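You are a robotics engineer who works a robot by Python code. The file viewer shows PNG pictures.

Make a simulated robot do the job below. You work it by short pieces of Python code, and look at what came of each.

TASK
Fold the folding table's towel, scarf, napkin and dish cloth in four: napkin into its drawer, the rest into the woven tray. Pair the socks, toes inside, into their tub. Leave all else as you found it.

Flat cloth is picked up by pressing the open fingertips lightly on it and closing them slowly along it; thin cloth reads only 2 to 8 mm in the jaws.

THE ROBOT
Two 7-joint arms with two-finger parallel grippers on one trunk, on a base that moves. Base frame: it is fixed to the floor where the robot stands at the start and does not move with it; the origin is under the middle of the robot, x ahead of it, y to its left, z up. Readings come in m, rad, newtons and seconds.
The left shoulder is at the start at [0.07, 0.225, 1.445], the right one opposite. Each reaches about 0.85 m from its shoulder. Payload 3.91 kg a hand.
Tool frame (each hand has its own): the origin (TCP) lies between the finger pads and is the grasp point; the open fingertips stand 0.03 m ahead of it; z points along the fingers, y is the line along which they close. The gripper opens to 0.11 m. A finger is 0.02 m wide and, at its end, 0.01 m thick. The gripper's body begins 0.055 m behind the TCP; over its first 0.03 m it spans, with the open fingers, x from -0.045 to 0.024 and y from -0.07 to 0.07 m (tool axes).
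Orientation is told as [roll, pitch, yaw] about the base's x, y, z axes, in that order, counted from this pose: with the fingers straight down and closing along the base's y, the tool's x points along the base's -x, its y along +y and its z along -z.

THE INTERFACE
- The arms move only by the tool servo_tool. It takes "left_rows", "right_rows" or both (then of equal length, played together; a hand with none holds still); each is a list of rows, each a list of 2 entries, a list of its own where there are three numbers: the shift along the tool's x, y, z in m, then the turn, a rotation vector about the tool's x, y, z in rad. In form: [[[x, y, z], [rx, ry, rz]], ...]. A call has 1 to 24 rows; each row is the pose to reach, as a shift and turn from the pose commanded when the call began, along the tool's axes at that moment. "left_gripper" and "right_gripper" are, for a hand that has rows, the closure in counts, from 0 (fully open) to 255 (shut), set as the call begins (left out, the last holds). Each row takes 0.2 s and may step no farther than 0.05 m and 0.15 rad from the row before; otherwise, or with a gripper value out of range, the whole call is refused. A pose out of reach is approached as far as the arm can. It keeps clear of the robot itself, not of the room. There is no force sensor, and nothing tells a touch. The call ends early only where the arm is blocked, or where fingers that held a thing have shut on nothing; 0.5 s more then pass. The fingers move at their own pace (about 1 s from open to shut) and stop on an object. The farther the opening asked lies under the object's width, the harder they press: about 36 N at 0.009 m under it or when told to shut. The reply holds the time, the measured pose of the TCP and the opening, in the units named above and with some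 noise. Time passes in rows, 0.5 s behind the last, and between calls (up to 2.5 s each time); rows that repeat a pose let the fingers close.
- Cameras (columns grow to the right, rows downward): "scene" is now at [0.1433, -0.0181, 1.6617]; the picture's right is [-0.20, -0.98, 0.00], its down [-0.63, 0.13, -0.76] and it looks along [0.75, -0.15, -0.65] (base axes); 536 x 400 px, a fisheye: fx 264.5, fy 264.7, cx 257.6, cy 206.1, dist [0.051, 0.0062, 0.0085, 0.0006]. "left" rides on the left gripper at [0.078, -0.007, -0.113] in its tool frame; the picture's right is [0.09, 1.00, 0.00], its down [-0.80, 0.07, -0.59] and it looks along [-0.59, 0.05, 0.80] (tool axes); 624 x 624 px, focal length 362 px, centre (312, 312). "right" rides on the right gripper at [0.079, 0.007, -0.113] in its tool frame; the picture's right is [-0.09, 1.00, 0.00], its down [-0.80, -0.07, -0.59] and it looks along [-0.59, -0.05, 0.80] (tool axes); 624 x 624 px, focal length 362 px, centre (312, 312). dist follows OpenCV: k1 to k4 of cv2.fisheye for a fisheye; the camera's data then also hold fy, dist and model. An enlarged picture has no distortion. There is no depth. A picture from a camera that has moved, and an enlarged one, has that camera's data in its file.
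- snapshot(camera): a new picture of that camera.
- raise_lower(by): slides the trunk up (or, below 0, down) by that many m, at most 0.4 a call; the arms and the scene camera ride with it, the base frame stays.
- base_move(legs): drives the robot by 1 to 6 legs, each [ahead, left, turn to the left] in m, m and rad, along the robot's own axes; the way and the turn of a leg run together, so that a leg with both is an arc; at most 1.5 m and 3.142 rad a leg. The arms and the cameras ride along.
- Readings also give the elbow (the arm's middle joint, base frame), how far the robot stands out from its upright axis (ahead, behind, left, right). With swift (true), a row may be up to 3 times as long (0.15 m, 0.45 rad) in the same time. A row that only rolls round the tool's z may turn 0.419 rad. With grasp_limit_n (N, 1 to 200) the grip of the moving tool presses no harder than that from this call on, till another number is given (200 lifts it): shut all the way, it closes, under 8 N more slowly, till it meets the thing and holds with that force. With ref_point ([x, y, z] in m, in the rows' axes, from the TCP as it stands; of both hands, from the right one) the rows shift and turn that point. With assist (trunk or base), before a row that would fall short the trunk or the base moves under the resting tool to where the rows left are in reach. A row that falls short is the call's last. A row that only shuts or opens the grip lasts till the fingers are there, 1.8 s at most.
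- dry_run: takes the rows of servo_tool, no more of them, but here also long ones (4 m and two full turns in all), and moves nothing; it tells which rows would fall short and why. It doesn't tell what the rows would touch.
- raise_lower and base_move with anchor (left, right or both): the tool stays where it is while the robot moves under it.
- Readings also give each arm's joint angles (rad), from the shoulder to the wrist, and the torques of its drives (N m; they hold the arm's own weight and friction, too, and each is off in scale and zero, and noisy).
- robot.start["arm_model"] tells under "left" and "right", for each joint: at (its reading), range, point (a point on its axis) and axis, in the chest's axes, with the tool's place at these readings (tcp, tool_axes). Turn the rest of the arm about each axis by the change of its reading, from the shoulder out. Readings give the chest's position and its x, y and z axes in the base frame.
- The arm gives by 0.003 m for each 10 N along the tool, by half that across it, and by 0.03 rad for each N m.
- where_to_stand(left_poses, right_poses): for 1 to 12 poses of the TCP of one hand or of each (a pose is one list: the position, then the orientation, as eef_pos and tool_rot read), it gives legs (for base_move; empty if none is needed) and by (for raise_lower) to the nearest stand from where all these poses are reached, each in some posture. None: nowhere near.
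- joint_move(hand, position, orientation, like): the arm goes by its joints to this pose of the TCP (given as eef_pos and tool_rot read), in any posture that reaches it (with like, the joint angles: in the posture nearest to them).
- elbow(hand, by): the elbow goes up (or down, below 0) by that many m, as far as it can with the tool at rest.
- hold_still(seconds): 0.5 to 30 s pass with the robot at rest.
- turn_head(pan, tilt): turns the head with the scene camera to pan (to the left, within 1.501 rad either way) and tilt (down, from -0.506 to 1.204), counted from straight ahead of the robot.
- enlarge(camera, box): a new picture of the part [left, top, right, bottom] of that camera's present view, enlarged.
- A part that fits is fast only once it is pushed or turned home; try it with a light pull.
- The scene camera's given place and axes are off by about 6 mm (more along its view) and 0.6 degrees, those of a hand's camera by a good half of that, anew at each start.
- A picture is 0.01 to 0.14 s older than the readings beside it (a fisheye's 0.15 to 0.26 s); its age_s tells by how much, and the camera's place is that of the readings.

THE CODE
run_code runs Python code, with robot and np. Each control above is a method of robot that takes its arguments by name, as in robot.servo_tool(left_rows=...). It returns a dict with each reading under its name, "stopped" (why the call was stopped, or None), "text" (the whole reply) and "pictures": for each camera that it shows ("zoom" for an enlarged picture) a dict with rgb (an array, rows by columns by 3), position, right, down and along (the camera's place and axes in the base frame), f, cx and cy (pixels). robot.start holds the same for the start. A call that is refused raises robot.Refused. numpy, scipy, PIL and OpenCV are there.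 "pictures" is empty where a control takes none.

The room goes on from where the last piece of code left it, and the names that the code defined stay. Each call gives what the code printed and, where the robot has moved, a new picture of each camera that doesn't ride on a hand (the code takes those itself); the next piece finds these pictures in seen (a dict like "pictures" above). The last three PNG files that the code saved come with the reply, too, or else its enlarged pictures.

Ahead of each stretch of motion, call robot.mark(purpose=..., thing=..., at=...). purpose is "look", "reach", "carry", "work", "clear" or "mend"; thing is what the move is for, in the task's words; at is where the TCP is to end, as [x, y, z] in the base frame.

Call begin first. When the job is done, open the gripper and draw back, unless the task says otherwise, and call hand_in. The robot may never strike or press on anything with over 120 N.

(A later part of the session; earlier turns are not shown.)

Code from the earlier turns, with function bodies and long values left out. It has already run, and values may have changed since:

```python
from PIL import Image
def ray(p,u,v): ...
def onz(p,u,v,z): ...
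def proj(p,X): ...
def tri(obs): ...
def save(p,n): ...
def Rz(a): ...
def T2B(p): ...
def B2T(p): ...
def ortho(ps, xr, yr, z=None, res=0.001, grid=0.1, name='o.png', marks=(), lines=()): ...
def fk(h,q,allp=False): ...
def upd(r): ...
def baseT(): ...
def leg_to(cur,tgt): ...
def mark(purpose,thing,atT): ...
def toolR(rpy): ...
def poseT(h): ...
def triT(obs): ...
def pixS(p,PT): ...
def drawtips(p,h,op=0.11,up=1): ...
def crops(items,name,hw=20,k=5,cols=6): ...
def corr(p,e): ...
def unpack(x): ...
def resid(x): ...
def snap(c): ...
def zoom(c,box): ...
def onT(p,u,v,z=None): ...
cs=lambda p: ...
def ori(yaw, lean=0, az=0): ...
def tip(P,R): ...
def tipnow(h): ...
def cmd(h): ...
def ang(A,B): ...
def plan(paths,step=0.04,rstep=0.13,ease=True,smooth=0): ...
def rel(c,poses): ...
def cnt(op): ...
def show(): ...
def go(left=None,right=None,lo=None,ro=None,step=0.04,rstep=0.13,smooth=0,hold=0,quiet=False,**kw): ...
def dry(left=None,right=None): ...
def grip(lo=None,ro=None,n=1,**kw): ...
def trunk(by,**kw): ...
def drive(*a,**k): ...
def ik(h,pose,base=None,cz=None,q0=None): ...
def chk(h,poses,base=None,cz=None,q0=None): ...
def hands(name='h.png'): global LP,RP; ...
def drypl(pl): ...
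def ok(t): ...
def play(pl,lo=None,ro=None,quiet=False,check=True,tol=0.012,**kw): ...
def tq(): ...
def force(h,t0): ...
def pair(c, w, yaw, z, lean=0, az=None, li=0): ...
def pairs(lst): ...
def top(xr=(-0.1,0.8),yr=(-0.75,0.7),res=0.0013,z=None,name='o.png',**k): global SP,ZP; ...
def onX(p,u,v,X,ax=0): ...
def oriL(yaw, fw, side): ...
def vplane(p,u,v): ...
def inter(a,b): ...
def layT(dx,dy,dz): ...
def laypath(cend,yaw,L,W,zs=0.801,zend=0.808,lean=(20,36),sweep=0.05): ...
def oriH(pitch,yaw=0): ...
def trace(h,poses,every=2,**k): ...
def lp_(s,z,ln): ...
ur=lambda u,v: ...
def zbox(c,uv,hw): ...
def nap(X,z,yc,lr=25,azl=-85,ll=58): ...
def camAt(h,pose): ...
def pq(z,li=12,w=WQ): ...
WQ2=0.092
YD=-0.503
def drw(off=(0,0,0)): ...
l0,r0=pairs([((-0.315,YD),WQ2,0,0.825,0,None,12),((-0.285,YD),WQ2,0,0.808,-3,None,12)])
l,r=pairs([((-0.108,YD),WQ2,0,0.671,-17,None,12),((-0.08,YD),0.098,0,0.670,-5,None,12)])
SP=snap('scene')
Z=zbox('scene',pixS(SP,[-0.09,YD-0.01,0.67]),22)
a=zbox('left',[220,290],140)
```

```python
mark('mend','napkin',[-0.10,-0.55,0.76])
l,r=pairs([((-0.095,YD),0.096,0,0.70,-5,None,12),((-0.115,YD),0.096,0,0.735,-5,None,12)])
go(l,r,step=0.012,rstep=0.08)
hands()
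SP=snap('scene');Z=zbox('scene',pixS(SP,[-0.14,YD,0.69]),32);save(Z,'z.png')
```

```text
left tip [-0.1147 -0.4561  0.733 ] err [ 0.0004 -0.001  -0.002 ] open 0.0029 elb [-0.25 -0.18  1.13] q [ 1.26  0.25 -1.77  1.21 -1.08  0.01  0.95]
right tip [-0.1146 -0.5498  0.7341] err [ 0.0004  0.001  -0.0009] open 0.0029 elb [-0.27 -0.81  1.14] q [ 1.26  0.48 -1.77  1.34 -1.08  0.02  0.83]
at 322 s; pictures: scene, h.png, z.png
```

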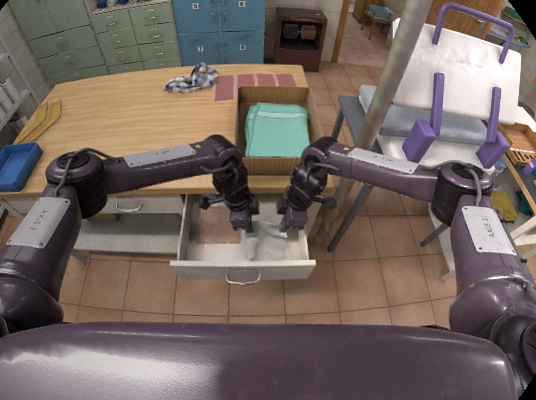

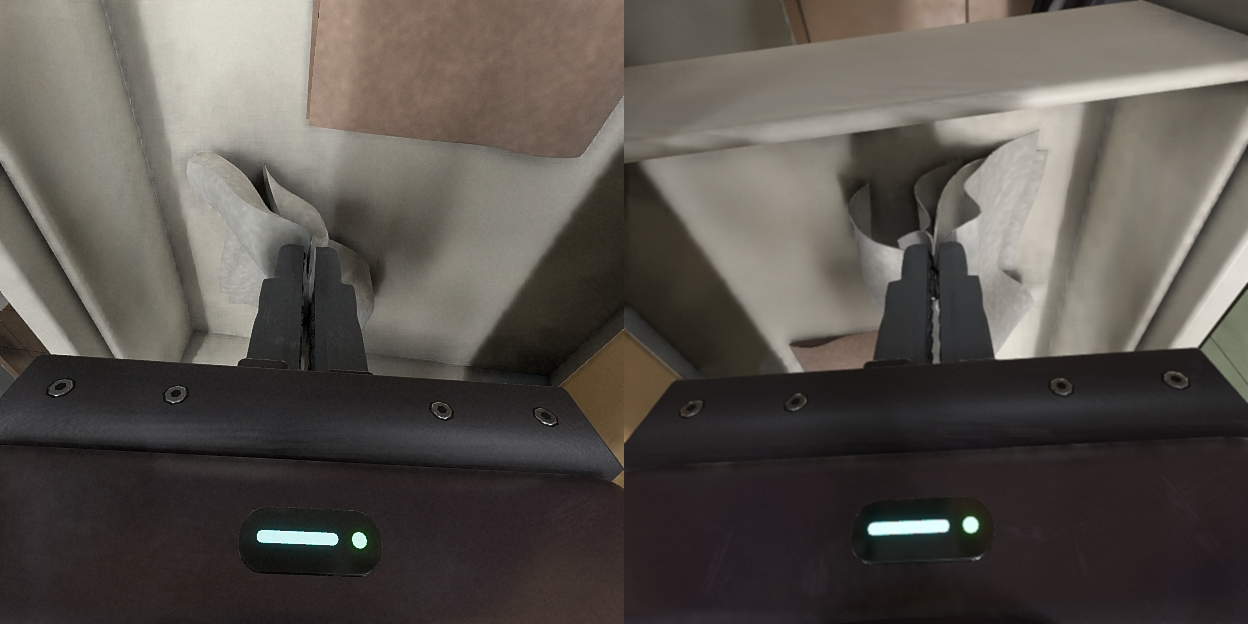

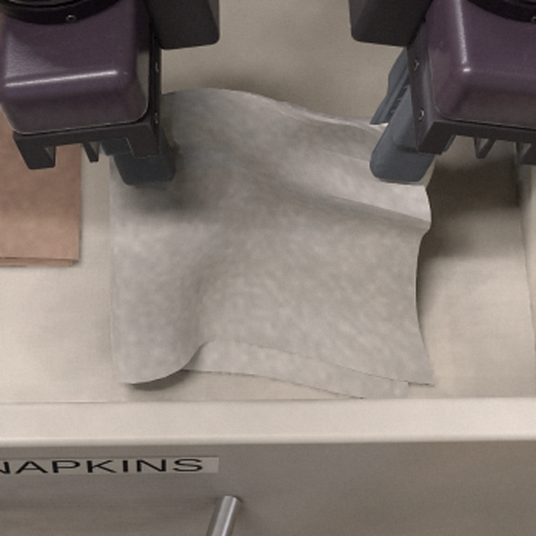

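```python
prof=[(-0.15,0.775,-3),(-0.215,0.80,0),(-0.232,0.785,0),(-0.215,0.769,0),(-0.17,0.757,0),(-0.13,0.748,0)]
l,r=pairs([((X,YD),0.096,0,z,ln,None,12) for X,z,ln in prof])
go(l,r,step=0.013,rstep=0.08,smooth=0)
hands()
SP=snap('scene');Z=zbox('scene',pixS(SP,[-0.14,YD,0.69]),32);save(Z,'z.png')
```

```text
left tip [-0.1299 -0.4564  0.7461] err [ 0.0002 -0.0014 -0.0019] open 0.0029 elb [-0.25 -0.15  1.13] q [ 1.27  0.34 -1.77  1.41 -1.04 -0.13  1.03]
right tip [-0.1299 -0.5505  0.747 ] err [ 0.0002  0.0005 -0.001 ] open 0.0029 elb [-0.28 -0.83  1.14] q [ 1.27  0.58 -1.75  1.53 -1.04 -0.11  0.89]
at 327 s; pictures: scene, h.png, z.png
```

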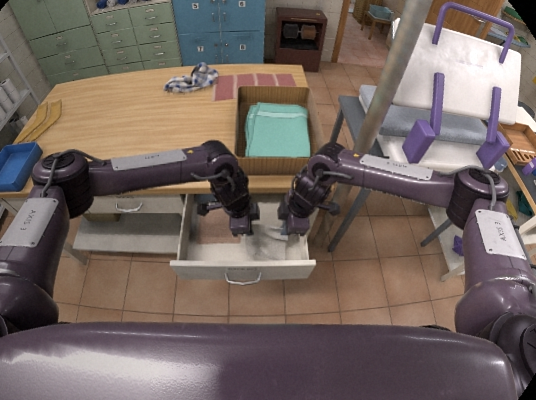

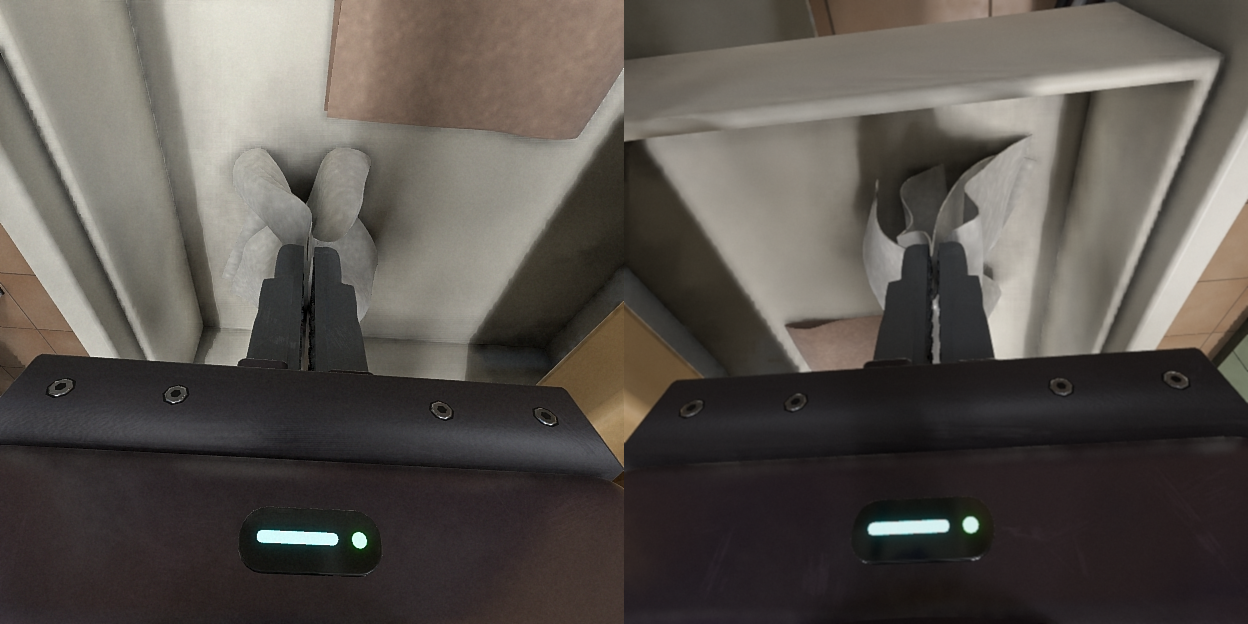

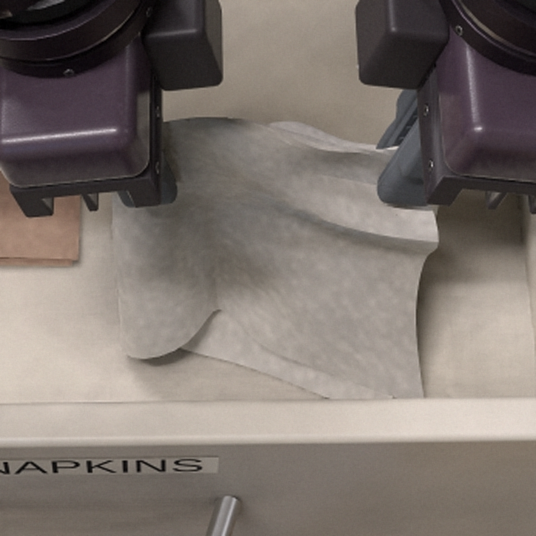

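```python
show()
hands()
S=snap('scene'); save(S['rgb'],'s.png')
```

```text
left tip [-0.1299 -0.4564  0.7461] err [ 0.0002 -0.0014 -0.0019] open 0.0029 elb [-0.25 -0.15  1.13] q [ 1.27  0.34 -1.77  1.41 -1.04 -0.13  1.03]
right tip [-0.1299 -0.5505  0.747 ] err [ 0.0002  0.0005 -0.001 ] open 0.0029 elb [-0.28 -0.83  1.14] q [ 1.27  0.58 -1.75  1.53 -1.04 -0.11  0.89]
at 327 s; pictures: h.png, s.png
```

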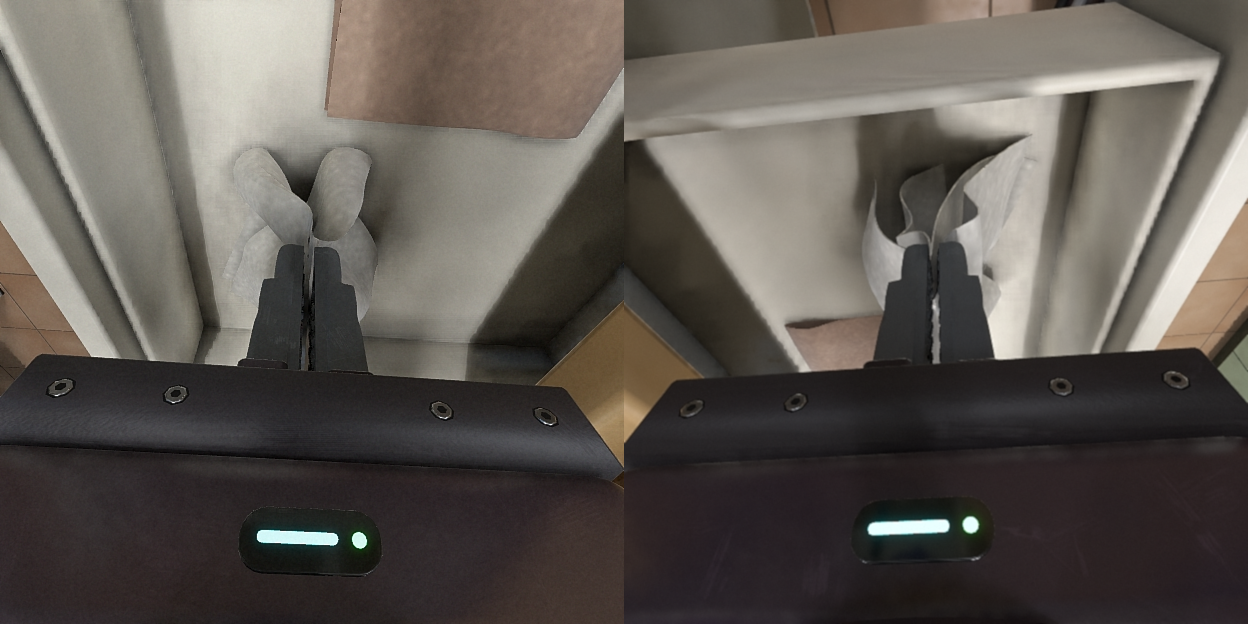

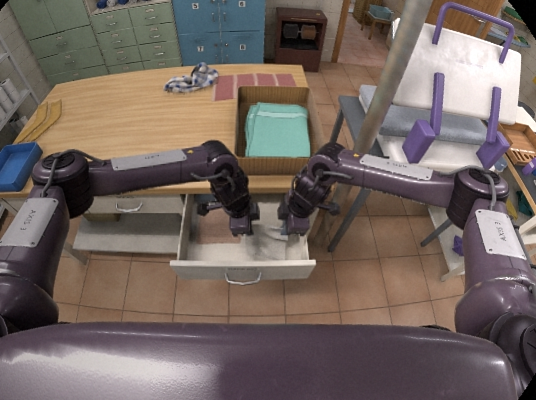

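```python
ZL=zoom('left',[190,110,430,350]); ZR=zoom('right',[190,110,430,350])
save(np.hstack([ZL['rgb'],ZR['rgb']]),'z.png')
ZS=zoom('scene',[190,180,330,290]); save(ZS,'zs.png')
print(ZL['rgb'].shape)
```

```text
(624, 624, 3)
at 327 s; pictures: z.png, zs.png
```

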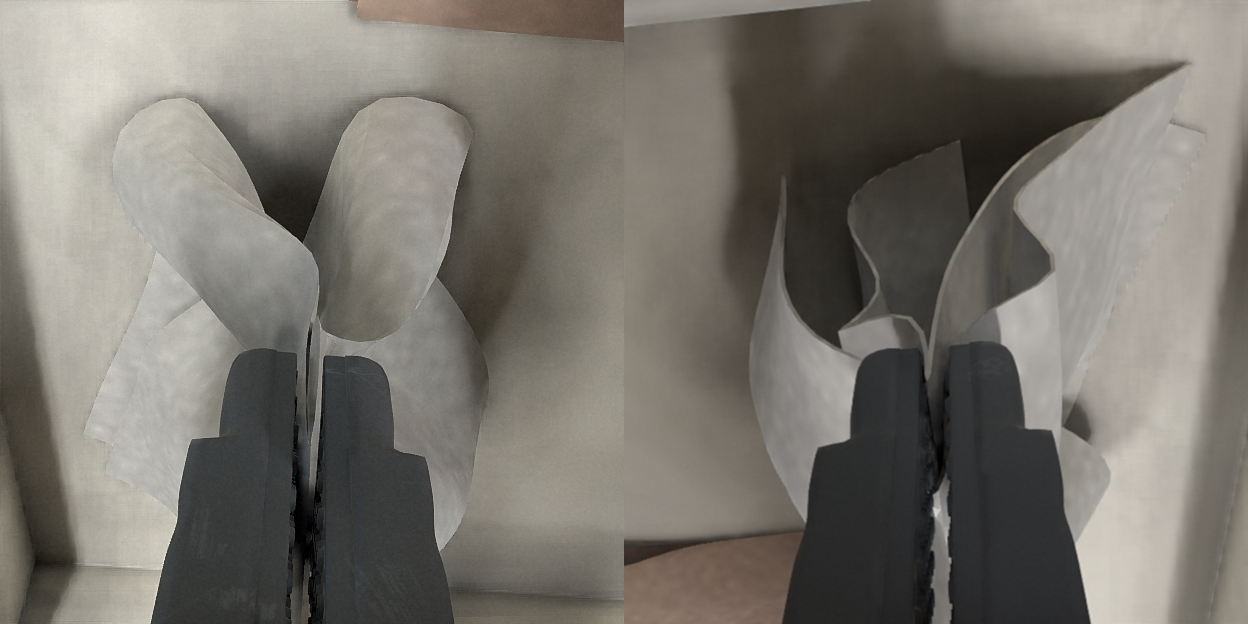

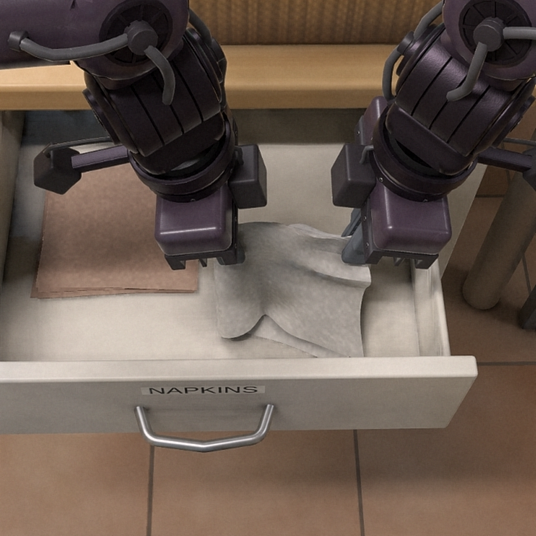

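```python
YD=-0.503
L_,R_=pairs([((-0.15,YD),0.096,0,0.765,14,180,12),((-0.178,YD),0.096,0,0.765,28,180,12),((-0.185,YD),0.096,0,0.745,28,180,12)])
pl=plan({'left':L_,'right':R_},0.02,0.08,smooth=1)
print(len(pl['left']),drypl(pl))
print(robot.start['arm_model']['left'])
```

```text
9 every row is in reach
{'at': [0.30561, -0.07889, 0.0452, 1.44234, -0.47839, -1.76435, 0.45099], 'range': [[-1.15192, 2.96706], [-0.40143, 2.56563], [-2.56563, 2.56563], [0.03491, 2.51327], [-1.46608, 1.46608], [-2.00713, 2.00713], [-3.00197, 3.00197]], 'point': [[0.0652, 0.1554, 0.0004], [0.0652, 0.2254, 0.0003], [0.0924, 0.2183, -0.0851], [0.1751, 0.2026, -0.2785], [0.4591, 0.2108, -0.2479], [0.5252, 0.1787, -0.2331], [0.5255, 0.1787, -0.2881]], 'axis': [[0.0, -1.0, 0.0003], [0.9526, 0.0001, 0.3041], [-0.3031, 0.0791, 0.9497], [0.0191, -0.9958, 0.089], [-0.1785, 0.0842, 0.9803], [-0.4359, -0.9, -0.0021], [-0.0055, 0.0003, 1.0]], 'slides': [False, False, False, False, False, False, False], 'tcp': [0.5263, 0.1787, -0.4231], 'tool_axes': [[-1.0, 0.0002, -0.0055], [0.0002, 1.0, -0.0003], [0.0055, -0.0003, -1.0]]}
at 327 s; pictures: scene
```

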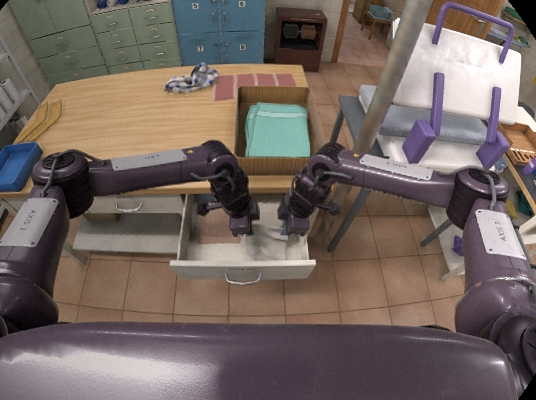

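```python
mark('carry','napkin',(-0.185,YD,0.77))
play(pl)
def hz(box=(170,90,450,370)):
    global ZL,ZR
    ZL=zoom('left',box); ZR=zoom('right',box); save(np.hstack([ZL['rgb'],ZR['rgb']]),'z.png')
hz()
ZS=zoom('scene',[190,180,330,290]); save(ZS,'zs.png')
```

```text
left tip [-0.1847 -0.4557  0.7436] err [ 0.0002 -0.0007 -0.0013] open 0.0029 elb [-0.24 -0.21  1.14] q [ 1.31  0.14 -1.91  1.05 -1.22  0.46  0.98]
right tip [-0.1837 -0.5504  0.7442] err [ 0.0011  0.0006 -0.0007] open 0.0029 elb [-0.25 -0.77  1.15] q [ 1.35  0.35 -1.97  1.19 -1.2   0.48  0.9 ]
at 329 s; pictures: scene, z.png, zs.png
```

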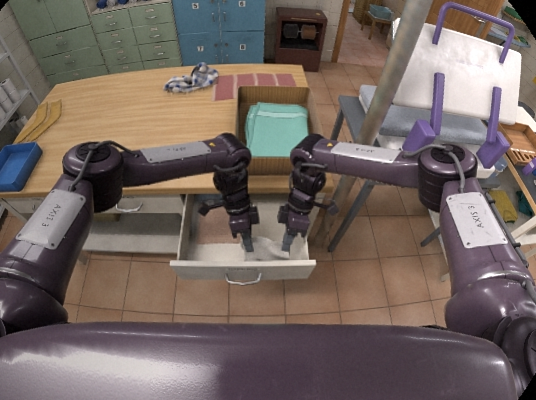

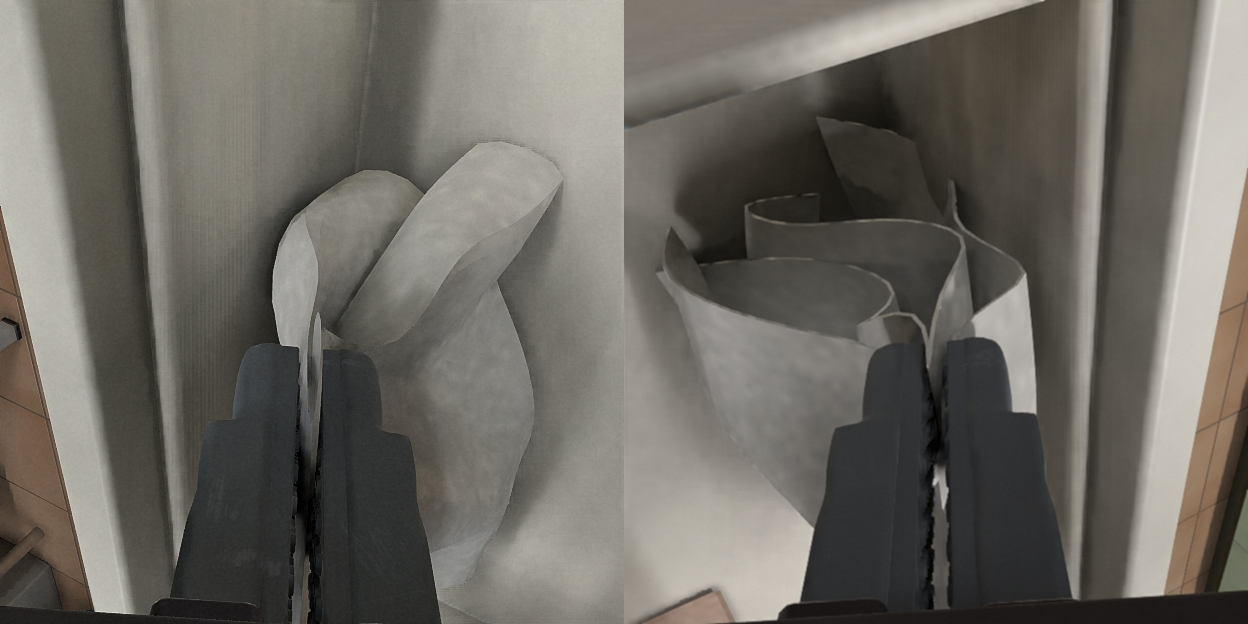

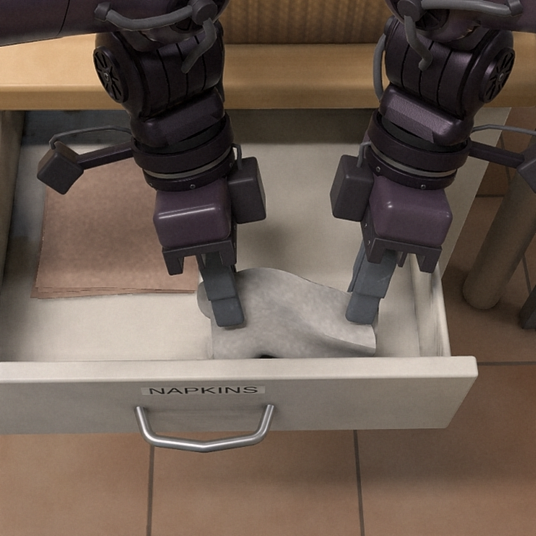

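```python
for z in(0.66,0.67,0.68):
    print(z,[np.round(onT(ZL,u,v,z),3)[:2] for u,v in[(560,180),(490,142),(360,170),(535,410)]],[np.round(onT(ZR,u-624,v,z),3)[:2] for u,v in[(668,228),(657,272),(818,118),(818,195),(950,180)]])
```

```text
0.66 [array([-0.164, -0.438]), array([-0.183, -0.435]), array([-0.216, -0.452]), array([-0.15 , -0.505])] [array([-0.152, -0.558]), array([-0.146, -0.548]), array([-0.196, -0.572]), array([-0.192, -0.553]), array([-0.231, -0.544])]
0.67 [array([-0.162, -0.433]), array([-0.18, -0.43]), array([-0.211, -0.447]), array([-0.149, -0.497])] [array([-0.151, -0.563]), array([-0.145, -0.553]), array([-0.193, -0.576]), array([-0.189, -0.558]), array([-0.226, -0.55 ])]
0.68 [array([-0.16 , -0.429]), array([-0.177, -0.426]), array([-0.207, -0.441]), array([-0.148, -0.489])] [array([-0.15 , -0.568]), array([-0.144, -0.559]), array([-0.189, -0.58 ]), array([-0.186, -0.564]), array([-0.221, -0.556])]
at 329 s; pictures: none, as the robot has not moved
```

```python
L_,R_=pairs([((-0.165,YD),0.097,0,0.739,26,180,12),((-0.135,YD),0.098,0,0.735,18,180,12),((-0.10,YD),0.099,0,0.722,5,180,12)])
R_=[(p+[0,0,0.004],r) for p,r in R_]
pl=plan({'left':L_,'right':R_},0.02,0.08,smooth=1)
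mark('carry','napkin',(-0.06,YD,0.70))
play(pl)
hz((130,90,490,450))
ZS=zoom('scene',[190,180,330,290]); save(ZS,'zs.png')
```

```text
left tip [-0.1    -0.4553  0.721 ] err [ 0.0001 -0.0018 -0.001 ] open 0.0029 elb [-0.24 -0.2   1.14] q [ 1.32  0.19 -1.91  1.12 -0.99  0.13  0.97]
right tip [-0.0986 -0.5515  0.7254] err [ 0.0015  0.001  -0.0006] open 0.0029 elb [-0.26 -0.79  1.15] q [ 1.36  0.41 -1.95  1.26 -0.97  0.15  0.88]
at 331 s; pictures: scene, z.png, zs.png
```

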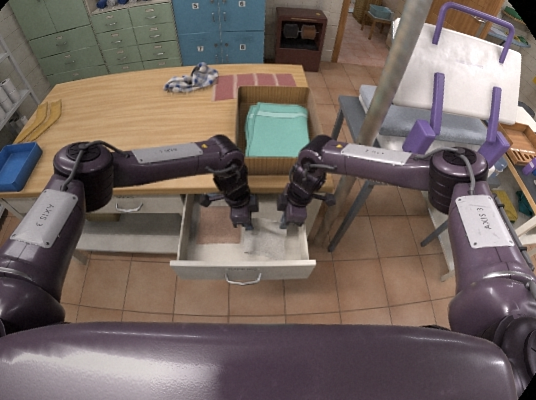

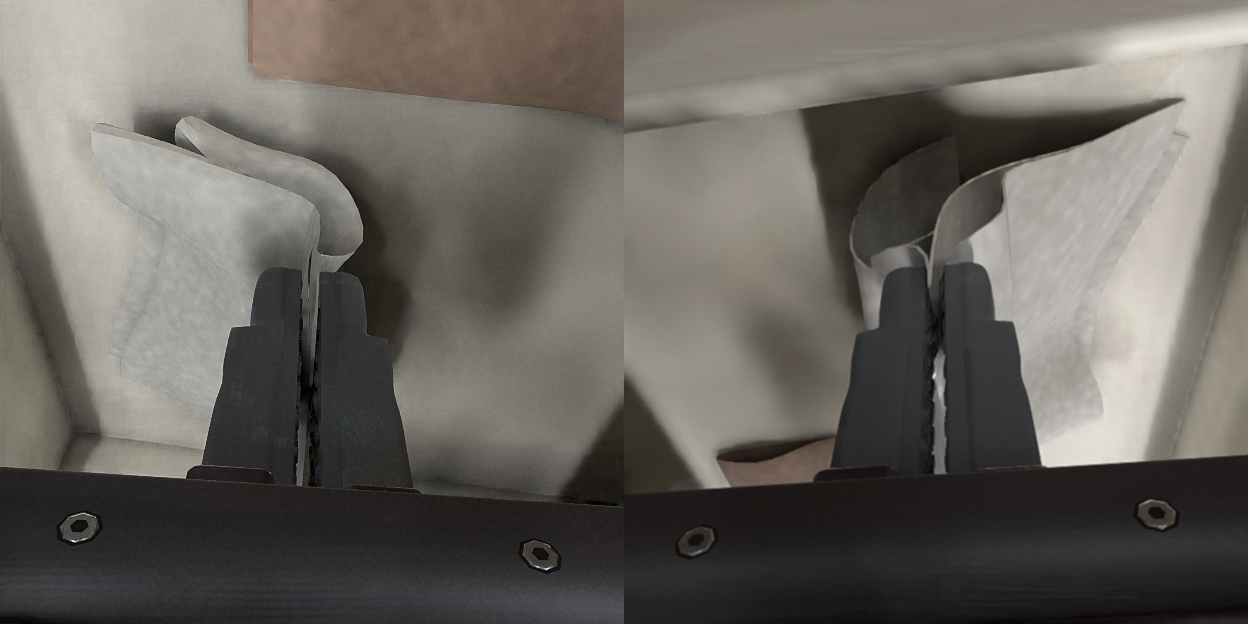

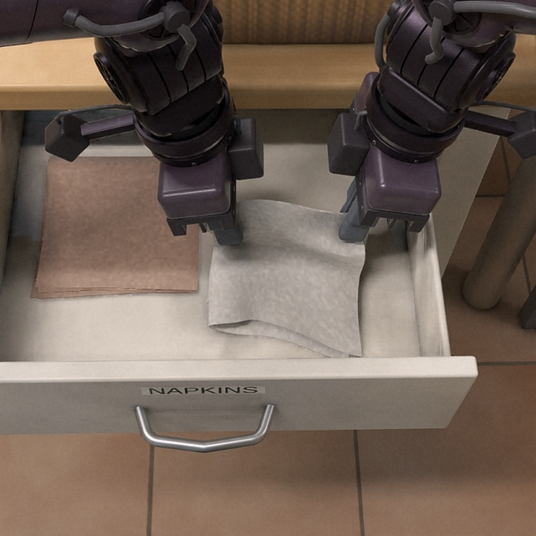

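```python
L_,R_=pairs([((-0.078,YD),0.099,0,0.712,8,0,12),((-0.057,YD),0.10,0,0.695,21,0,12),((-0.042,YD),0.10,0,0.678,31,0,12)])
R_=[(p+[0,0,dz],r) for (p,r),dz in zip(R_,(0.005,0.004,0.001))]
pl=plan({'left':L_,'right':R_},0.02,0.08,smooth=1)
# clearance of the body's front corner to the table edge
for p,r in pl['left']:
    c=[p+r@np.array([0,s*0.07,-d]) for s in(1,-1) for d in(0.055,0.085)]
    c=max(c,key=lambda q:q[0]); print(np.round(c,3),end=' ')
print()
play(pl)
hz((130,90,490,450))
ZS=zoom('scene',[190,180,330,290]); save(ZS,'zs.png')
```

```text
[-0.02  -0.43   0.829] [-0.021 -0.436  0.802] [-0.02  -0.436  0.803] [-0.02  -0.436  0.803] [-0.021 -0.436  0.801] [-0.021 -0.435  0.798] [-0.022 -0.435  0.794] [-0.025 -0.435  0.789] [-0.025 -0.435  0.785] 
left tip [-0.0414 -0.4553  0.6796] err [ 0.0006 -0.0022  0.0015] open 0.0031 elb [-0.26 -0.17  1.11] q [ 1.22  0.27 -2.1   1.31 -0.37 -0.51  0.84]
right tip [-0.0426 -0.5515  0.679 ] err [-0.0006  0.0013 -0.0001] open 0.0029 elb [-0.28 -0.82  1.12] q [ 1.22  0.52 -2.1   1.43 -0.27 -0.45  0.65]
at 333 s; pictures: scene, z.png, zs.png
```

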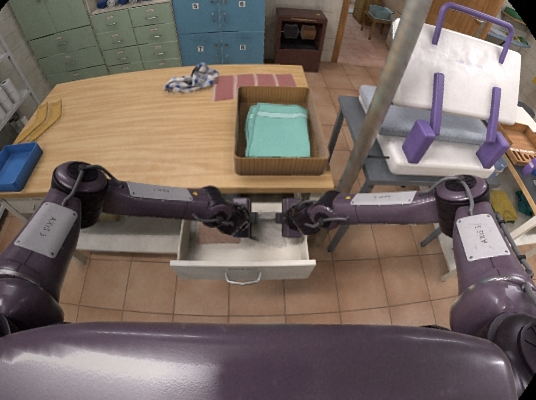

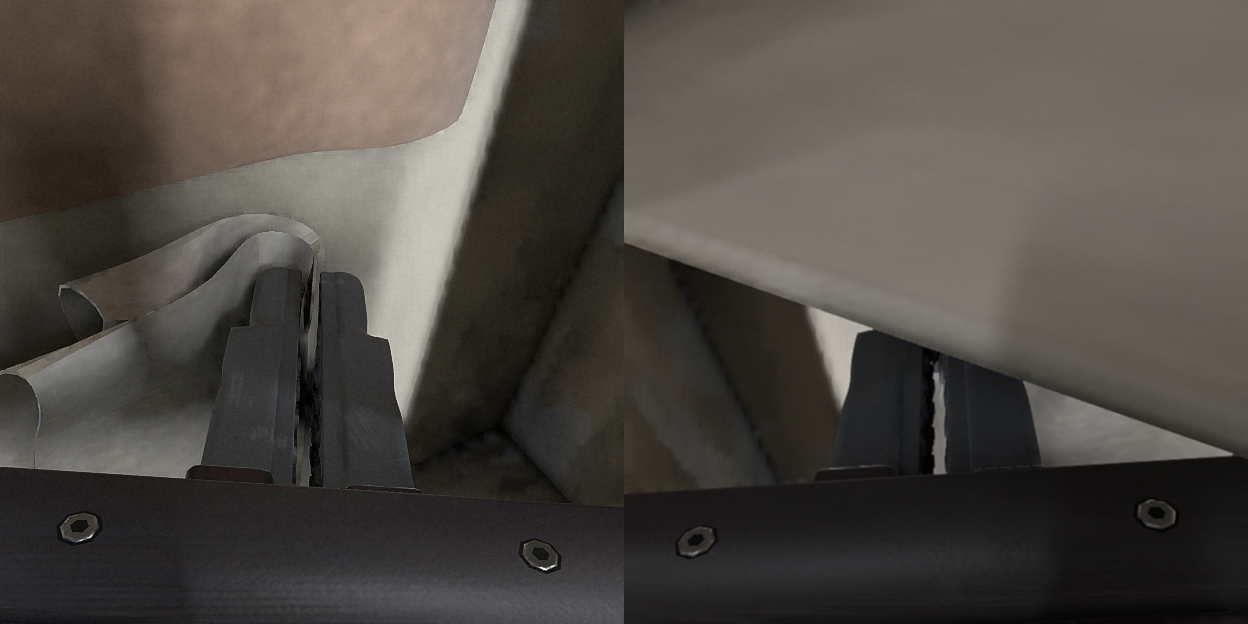

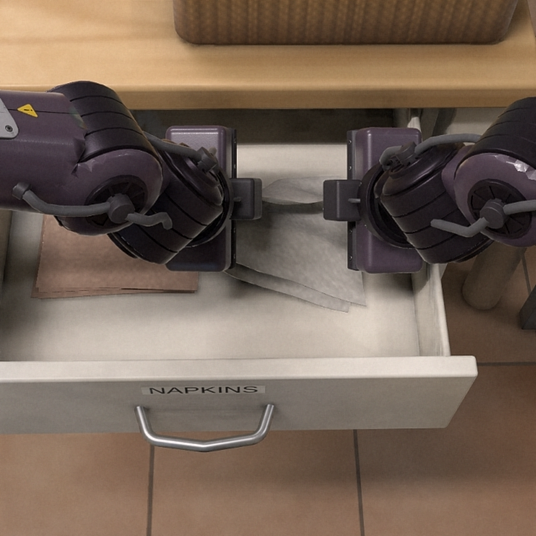

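```python
mark('clear','napkin',(-0.08,YD,0.82))
grip(0.024,0.024,quiet=True)
L_,R_=pairs([((-0.030,YD),0.10,0,0.688,36,0,12),((-0.021,YD),0.10,0,0.703,40,0,12),((-0.028,YD),0.10,0,0.735,40,0,12),((-0.07,YD),0.13,0,0.79,30,0,10)])
pl=plan({'left':L_,'right':R_},0.02,0.08,smooth=1)
play(pl)
hands()
ZS=zoom('scene',[190,180,330,290]); save(ZS,'zs.png')
```

```text
left tip [-0.0695 -0.4375  0.7899] err [ 0.0004  0.0005 -0.0002] open 0.024 elb [-0.25 -0.12  1.17] q [ 1.41  0.45 -1.97  1.71 -0.72 -0.62  1.03]
right tip [-0.0684 -0.5666  0.789 ] err [ 0.0015  0.0015 -0.0011] open 0.024 elb [-0.3  -0.87  1.18] q [ 1.44  0.71 -2.02  1.82 -0.59 -0.56  0.82]
at 337 s; pictures: scene, h.png, zs.png
```

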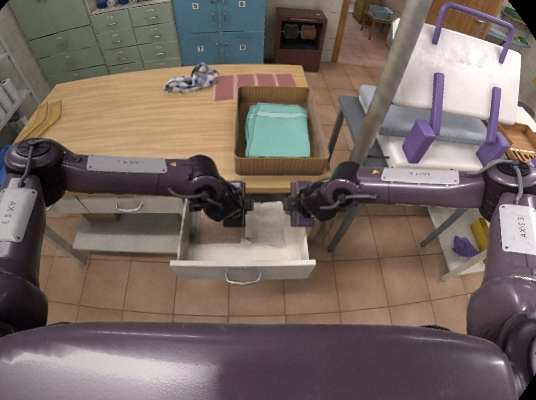

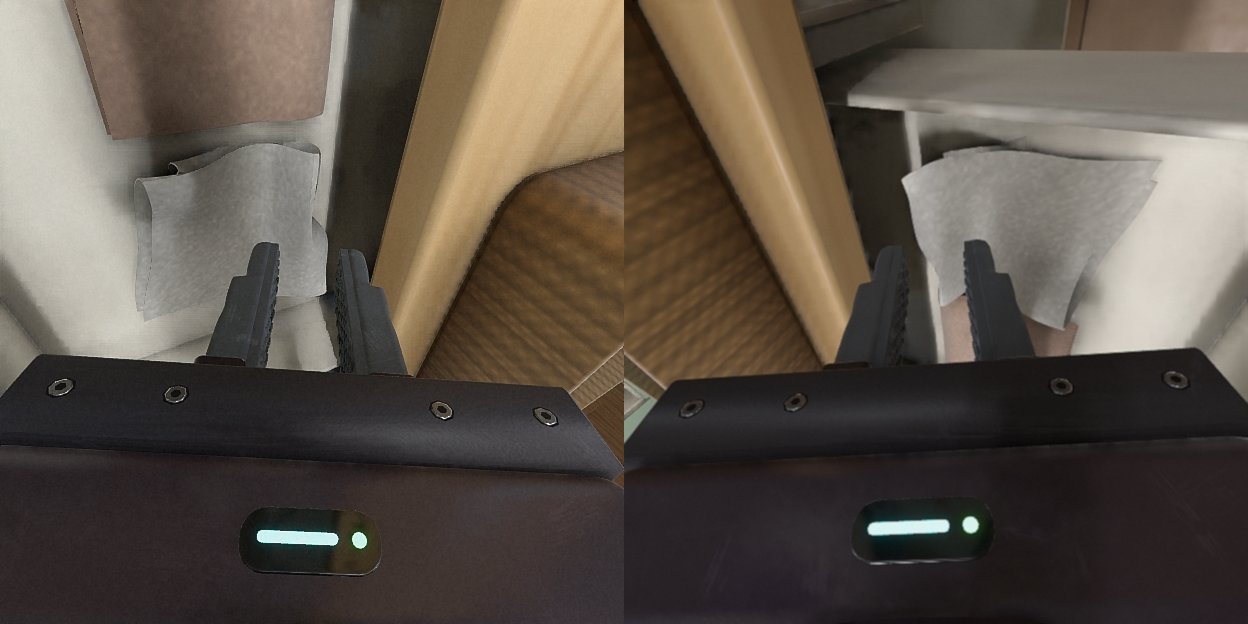

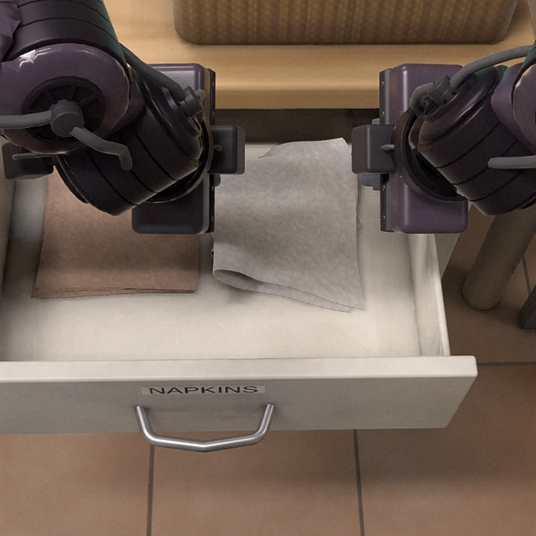

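```python
ZL=zoom('left',[110,110,350,350]); ZR=zoom('right',[260,100,560,400]); save(np.hstack([ZL['rgb'],ZR['rgb']]),'z.png')
a=ortho([ZL],(-0.2,0.06),(-0.63,-0.37),z=0.667,res=0.0005,grid=0.02,name='o1.png')
b=ortho([ZR],(-0.2,0.06),(-0.63,-0.37),z=0.667,res=0.0005,grid=0.02,name='o2.png')
c=ortho([ZS],(-0.2,0.06),(-0.63,-0.37),z=0.667,res=0.0005,grid=0.02,name='o3.png')
save(np.hstack([np.array(Image.open('o%d.png'%i)) for i in(1,2,3)]),'o.png')
import os
for i in(1,2,3): os.remove('o%d.png'%i)
save(np.hstack([ZL['rgb'],ZR['rgb']]),'z.png')
```

```text
at 337 s; pictures: o.png, z.png
```

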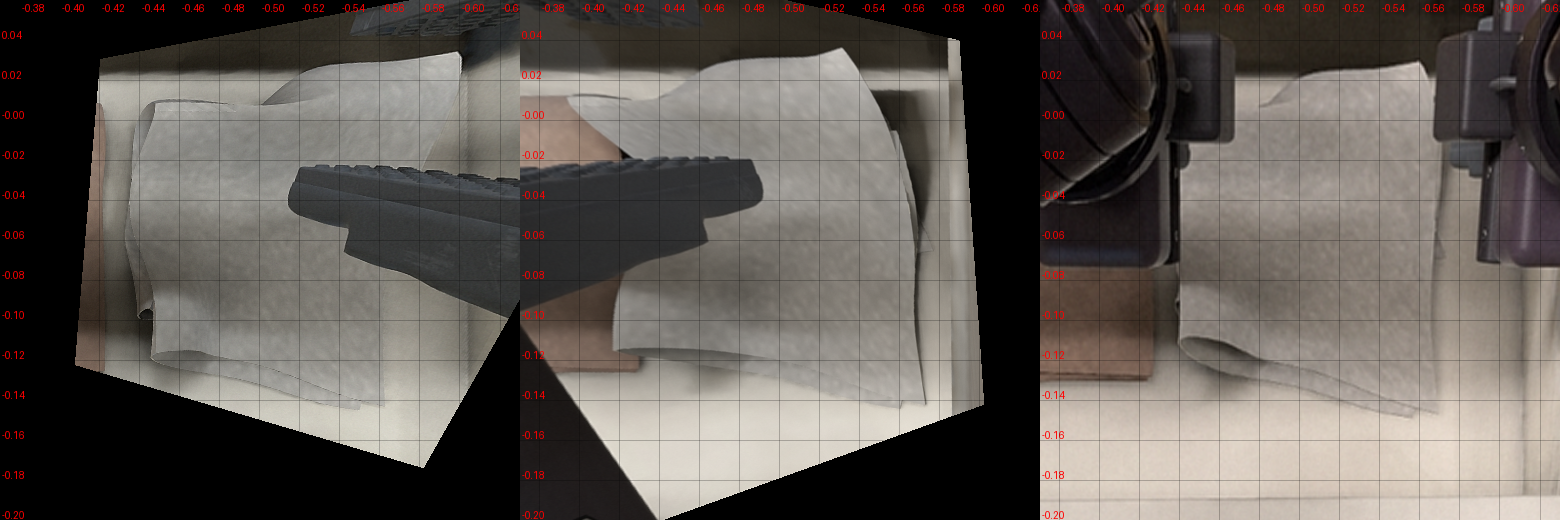

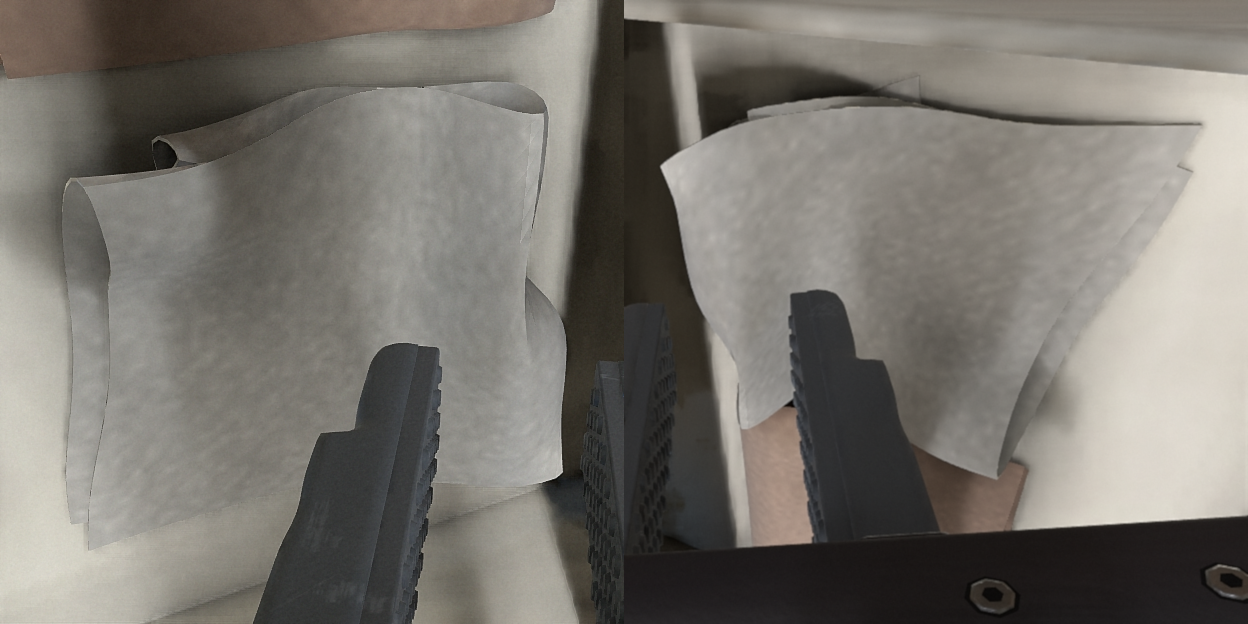

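```python
print('top corner1',triT([(ZL,89,549),(ZR,1201-624,125)]))
print('top corner2',triT([(ZL,72,523),(ZR,1193-624,171)]))
print('crease right',triT([(ZL,563,474),(ZR,661-624,166)]))
print('crease left',triT([(ZL,543,113),(ZR,746-624,429)]))
print('crease1 top end',triT([(ZL,72,180),(ZR,997-624,479)]))
print('lower corner',[np.round(onT(ZR,918-624,76,z),3) for z in(0.66,0.665,0.67)])
print('lower edge',[np.round(onT(ZR,748-624,110,z),3) for z in(0.66,0.67,0.68)])
Z1=zoom('right',[290,120,430,200]); Z2=zoom('scene',[262,195,302,250]); save(Z1,'z1.png'); save(Z2,'z2.png')
```

```text
top corner1 (array([-0.1425, -0.5692,  0.6595]), array([0.0003, 0.0003]))
top corner2 (array([-0.1445, -0.5564,  0.6594]), array([0.0002, 0.0002]))
crease right (array([ 0.0056, -0.5545,  0.7061]), array([0.0001, 0.0001]))
crease left (array([-0.0117, -0.432 ,  0.6984]), array([0.0001, 0.0001]))
crease1 top end (array([-0.1184, -0.4369,  0.6852]), array([0.0014, 0.0014]))
lower corner [array([-0.063, -0.573,  0.66 ]), array([-0.064, -0.575,  0.665]), array([-0.066, -0.577,  0.67 ])]
lower edge [array([-0.002, -0.555,  0.66 ]), array([-0.007, -0.56 ,  0.67 ]), array([-0.013, -0.565,  0.68 ])]
at 337 s; pictures: z1.png, z2.png
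```

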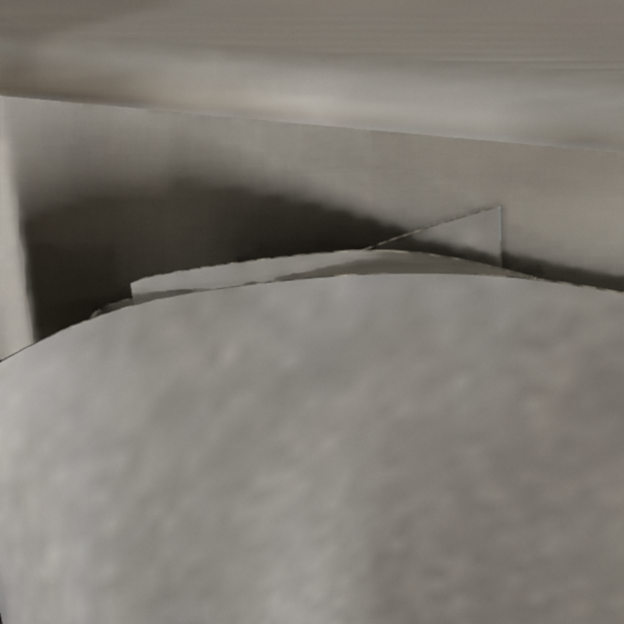

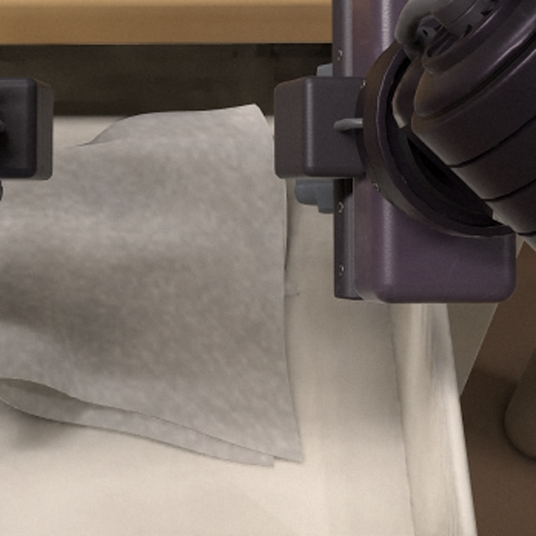

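```python
R0=ori(0)
gp=np.array([-0.113,-0.522])
Lp=[tip((-0.09,-0.37,0.805),pair((0,0),0.1,0,0,15,0,14)[0][1]),tip((-0.10,-0.345,0.80),pair((0,0),0.1,0,0,5,0,18)[0][1])]
Rp=[tip((-0.105,-0.545,0.785),ori(45,10,0)),tip((*gp,0.71),R0)]
pl=plan({'left':Lp,'right':Rp},0.03,0.12,smooth=1)
print(len(pl['left']),drypl(pl))
for p,r in pl['right']:
    c=[p+r@np.array([sx,s*0.07,-d]) for s in(1,-1) for d in(0.055,0.085) for sx in(-0.045,0.024)]
    cc=max(c,key=lambda q:q[0]); cy=min(c,key=lambda q:q[1]); print(np.round(cc,3),np.round(cy,3),np.round(p+r@[0.079,0,-0.113],3))
```

```text
16 every row is in reach
[-0.051 -0.607  0.893] [-0.065 -0.611  0.919] [-0.138 -0.666  0.901]
[-0.049 -0.54   0.902] [-0.067 -0.612  0.917] [-0.146 -0.659  0.902]
[-0.045 -0.542  0.9  ] [-0.07  -0.612  0.915] [-0.154 -0.651  0.903]
[-0.042 -0.545  0.898] [-0.073 -0.612  0.913] [-0.161 -0.642  0.905]
[-0.04  -0.549  0.895] [-0.077 -0.612  0.911] [-0.168 -0.633  0.907]
[-0.039 -0.552  0.892] [-0.081 -0.612  0.909] [-0.174 -0.624  0.91 ]
[-0.038 -0.556  0.888] [-0.086 -0.612  0.907] [-0.179 -0.615  0.912]
[-0.039 -0.561  0.883] [-0.09  -0.612  0.903] [-0.183 -0.605  0.913]
[-0.04  -0.566  0.875] [-0.091 -0.611  0.867] [-0.187 -0.595  0.91 ]
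[-0.042 -0.571  0.863] [-0.098 -0.61   0.856] [-0.19  -0.584  0.902]
[-0.045 -0.576  0.851] [-0.105 -0.609  0.845] [-0.193 -0.573  0.893]
[-0.049 -0.58   0.838] [-0.112 -0.606  0.833] [-0.194 -0.561  0.884]
[-0.053 -0.584  0.826] [-0.119 -0.603  0.822] [-0.195 -0.55   0.875]
[-0.058 -0.588  0.813] [-0.127 -0.599  0.811] [-0.194 -0.539  0.866]
[-0.065 -0.591  0.802] [-0.133 -0.595  0.802] [-0.193 -0.528  0.859]
[-0.068 -0.452  0.795] [-0.068 -0.592  0.795] [-0.192 -0.522  0.853]
at 337 s; pictures: scene
```

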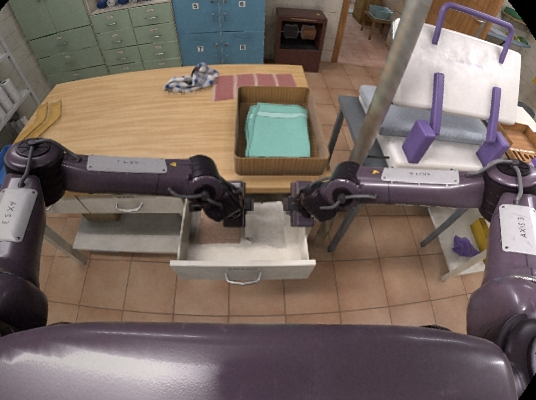

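```python
mark('mend','napkin',(*gp,0.69))
play(pl,ro=0.062)
hands()
ZL=zoom('left',[130,170,430,470]); ZR=zoom('right',[160,130,460,430]); save(np.hstack([ZL['rgb'],ZR['rgb']]),'z.png')
```

```text
left tip [-0.0996 -0.344   0.7991] err [ 0.0003  0.0009 -0.0009] open 0.024 elb [-0.29 -0.05  1.19] q [ 1.48  0.73 -1.91  1.67 -0.87  0.    0.91]
right tip [-0.1115 -0.5217  0.7082] err [ 0.0015  0.0006 -0.0018] open 0.0619 elb [-0.27 -0.75  1.1 ] q [ 1.13  0.28 -1.62  1.18 -1.25 -0.33  2.43]
at 341 s; pictures: scene, h.png, z.png
```

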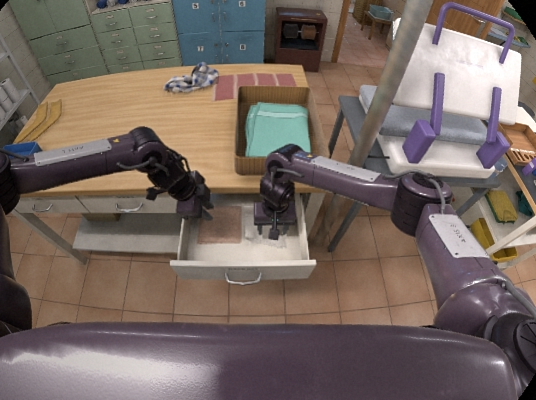

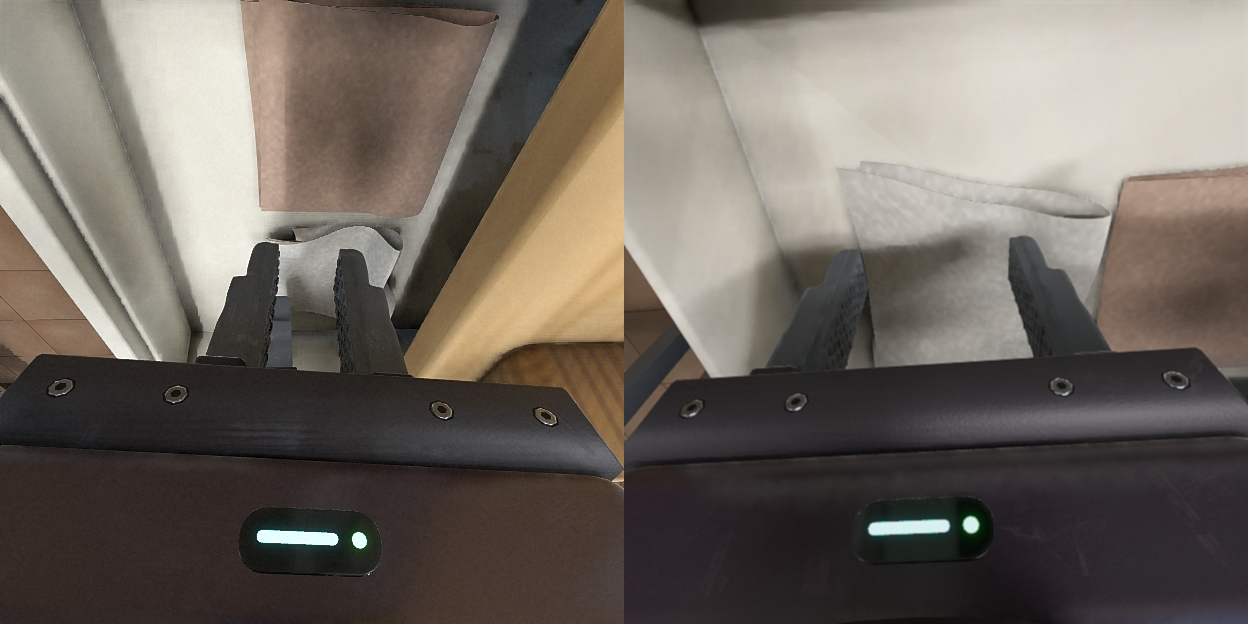

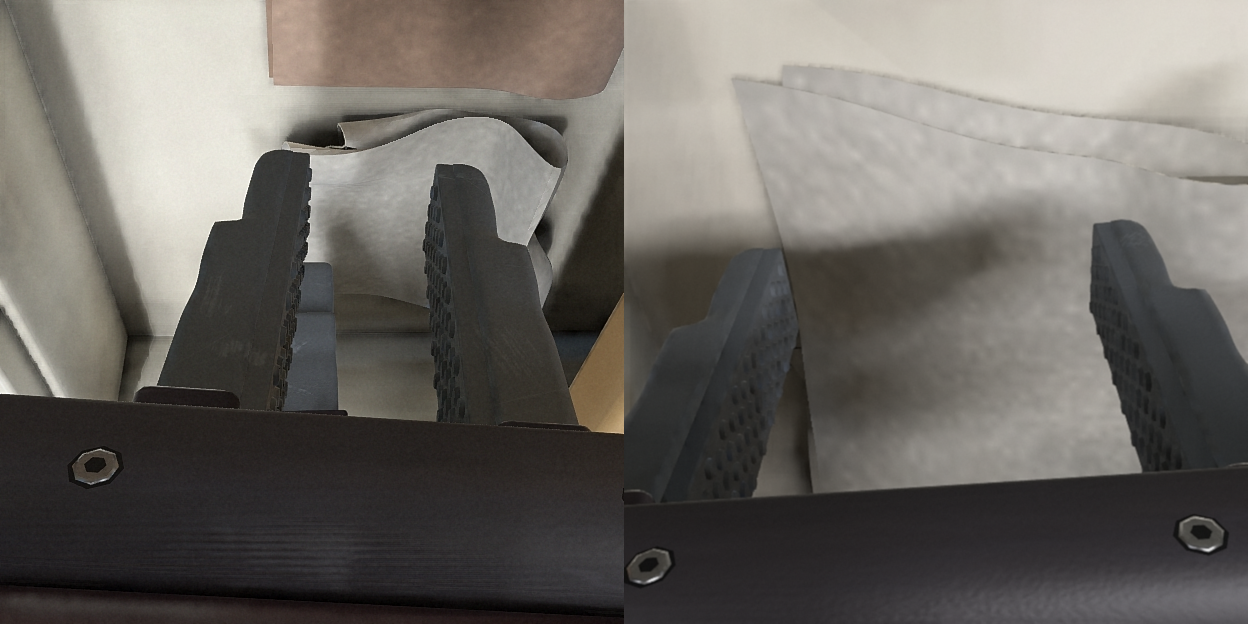

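```python
gp=np.array([-0.112,-0.517])
mark('mend','napkin',(*gp,0.69))
go(right=[tip((*gp,0.675),R0),tip((*gp,0.661),R0)],step=0.02,quiet=True)
show()
grip(ro=0,grasp_limit_n=7.8,quiet=True); grip(ro=0,grasp_limit_n=22)
hands()
```

```text
left tip [-0.1001 -0.3441  0.7995] err [-0.0003  0.0008 -0.0005] open 0.024 elb [-0.29 -0.05  1.19] q [ 1.48  0.73 -1.91  1.67 -0.87  0.    0.9 ]
right tip [-0.1096 -0.5155  0.6624] err [0.0023 0.0016 0.0014] open 0.0619 elb [-0.27 -0.72  1.08] q [ 1.07  0.2  -1.66  1.01 -1.14 -0.32  2.33]
left tip [-0.0998 -0.3441  0.7993] err [ 0.      0.0008 -0.0007] open 0.024 elb [-0.29 -0.05  1.19] q [ 1.48  0.73 -1.91  1.67 -0.87  0.01  0.9 ]
right tip [-0.1097 -0.5166  0.662 ] err [0.0023 0.0004 0.001 ] open 0.0022 elb [-0.27 -0.72  1.07] q [ 1.06  0.2  -1.65  1.01 -1.14 -0.32  2.32]
at 347 s; pictures: scene, h.png
```

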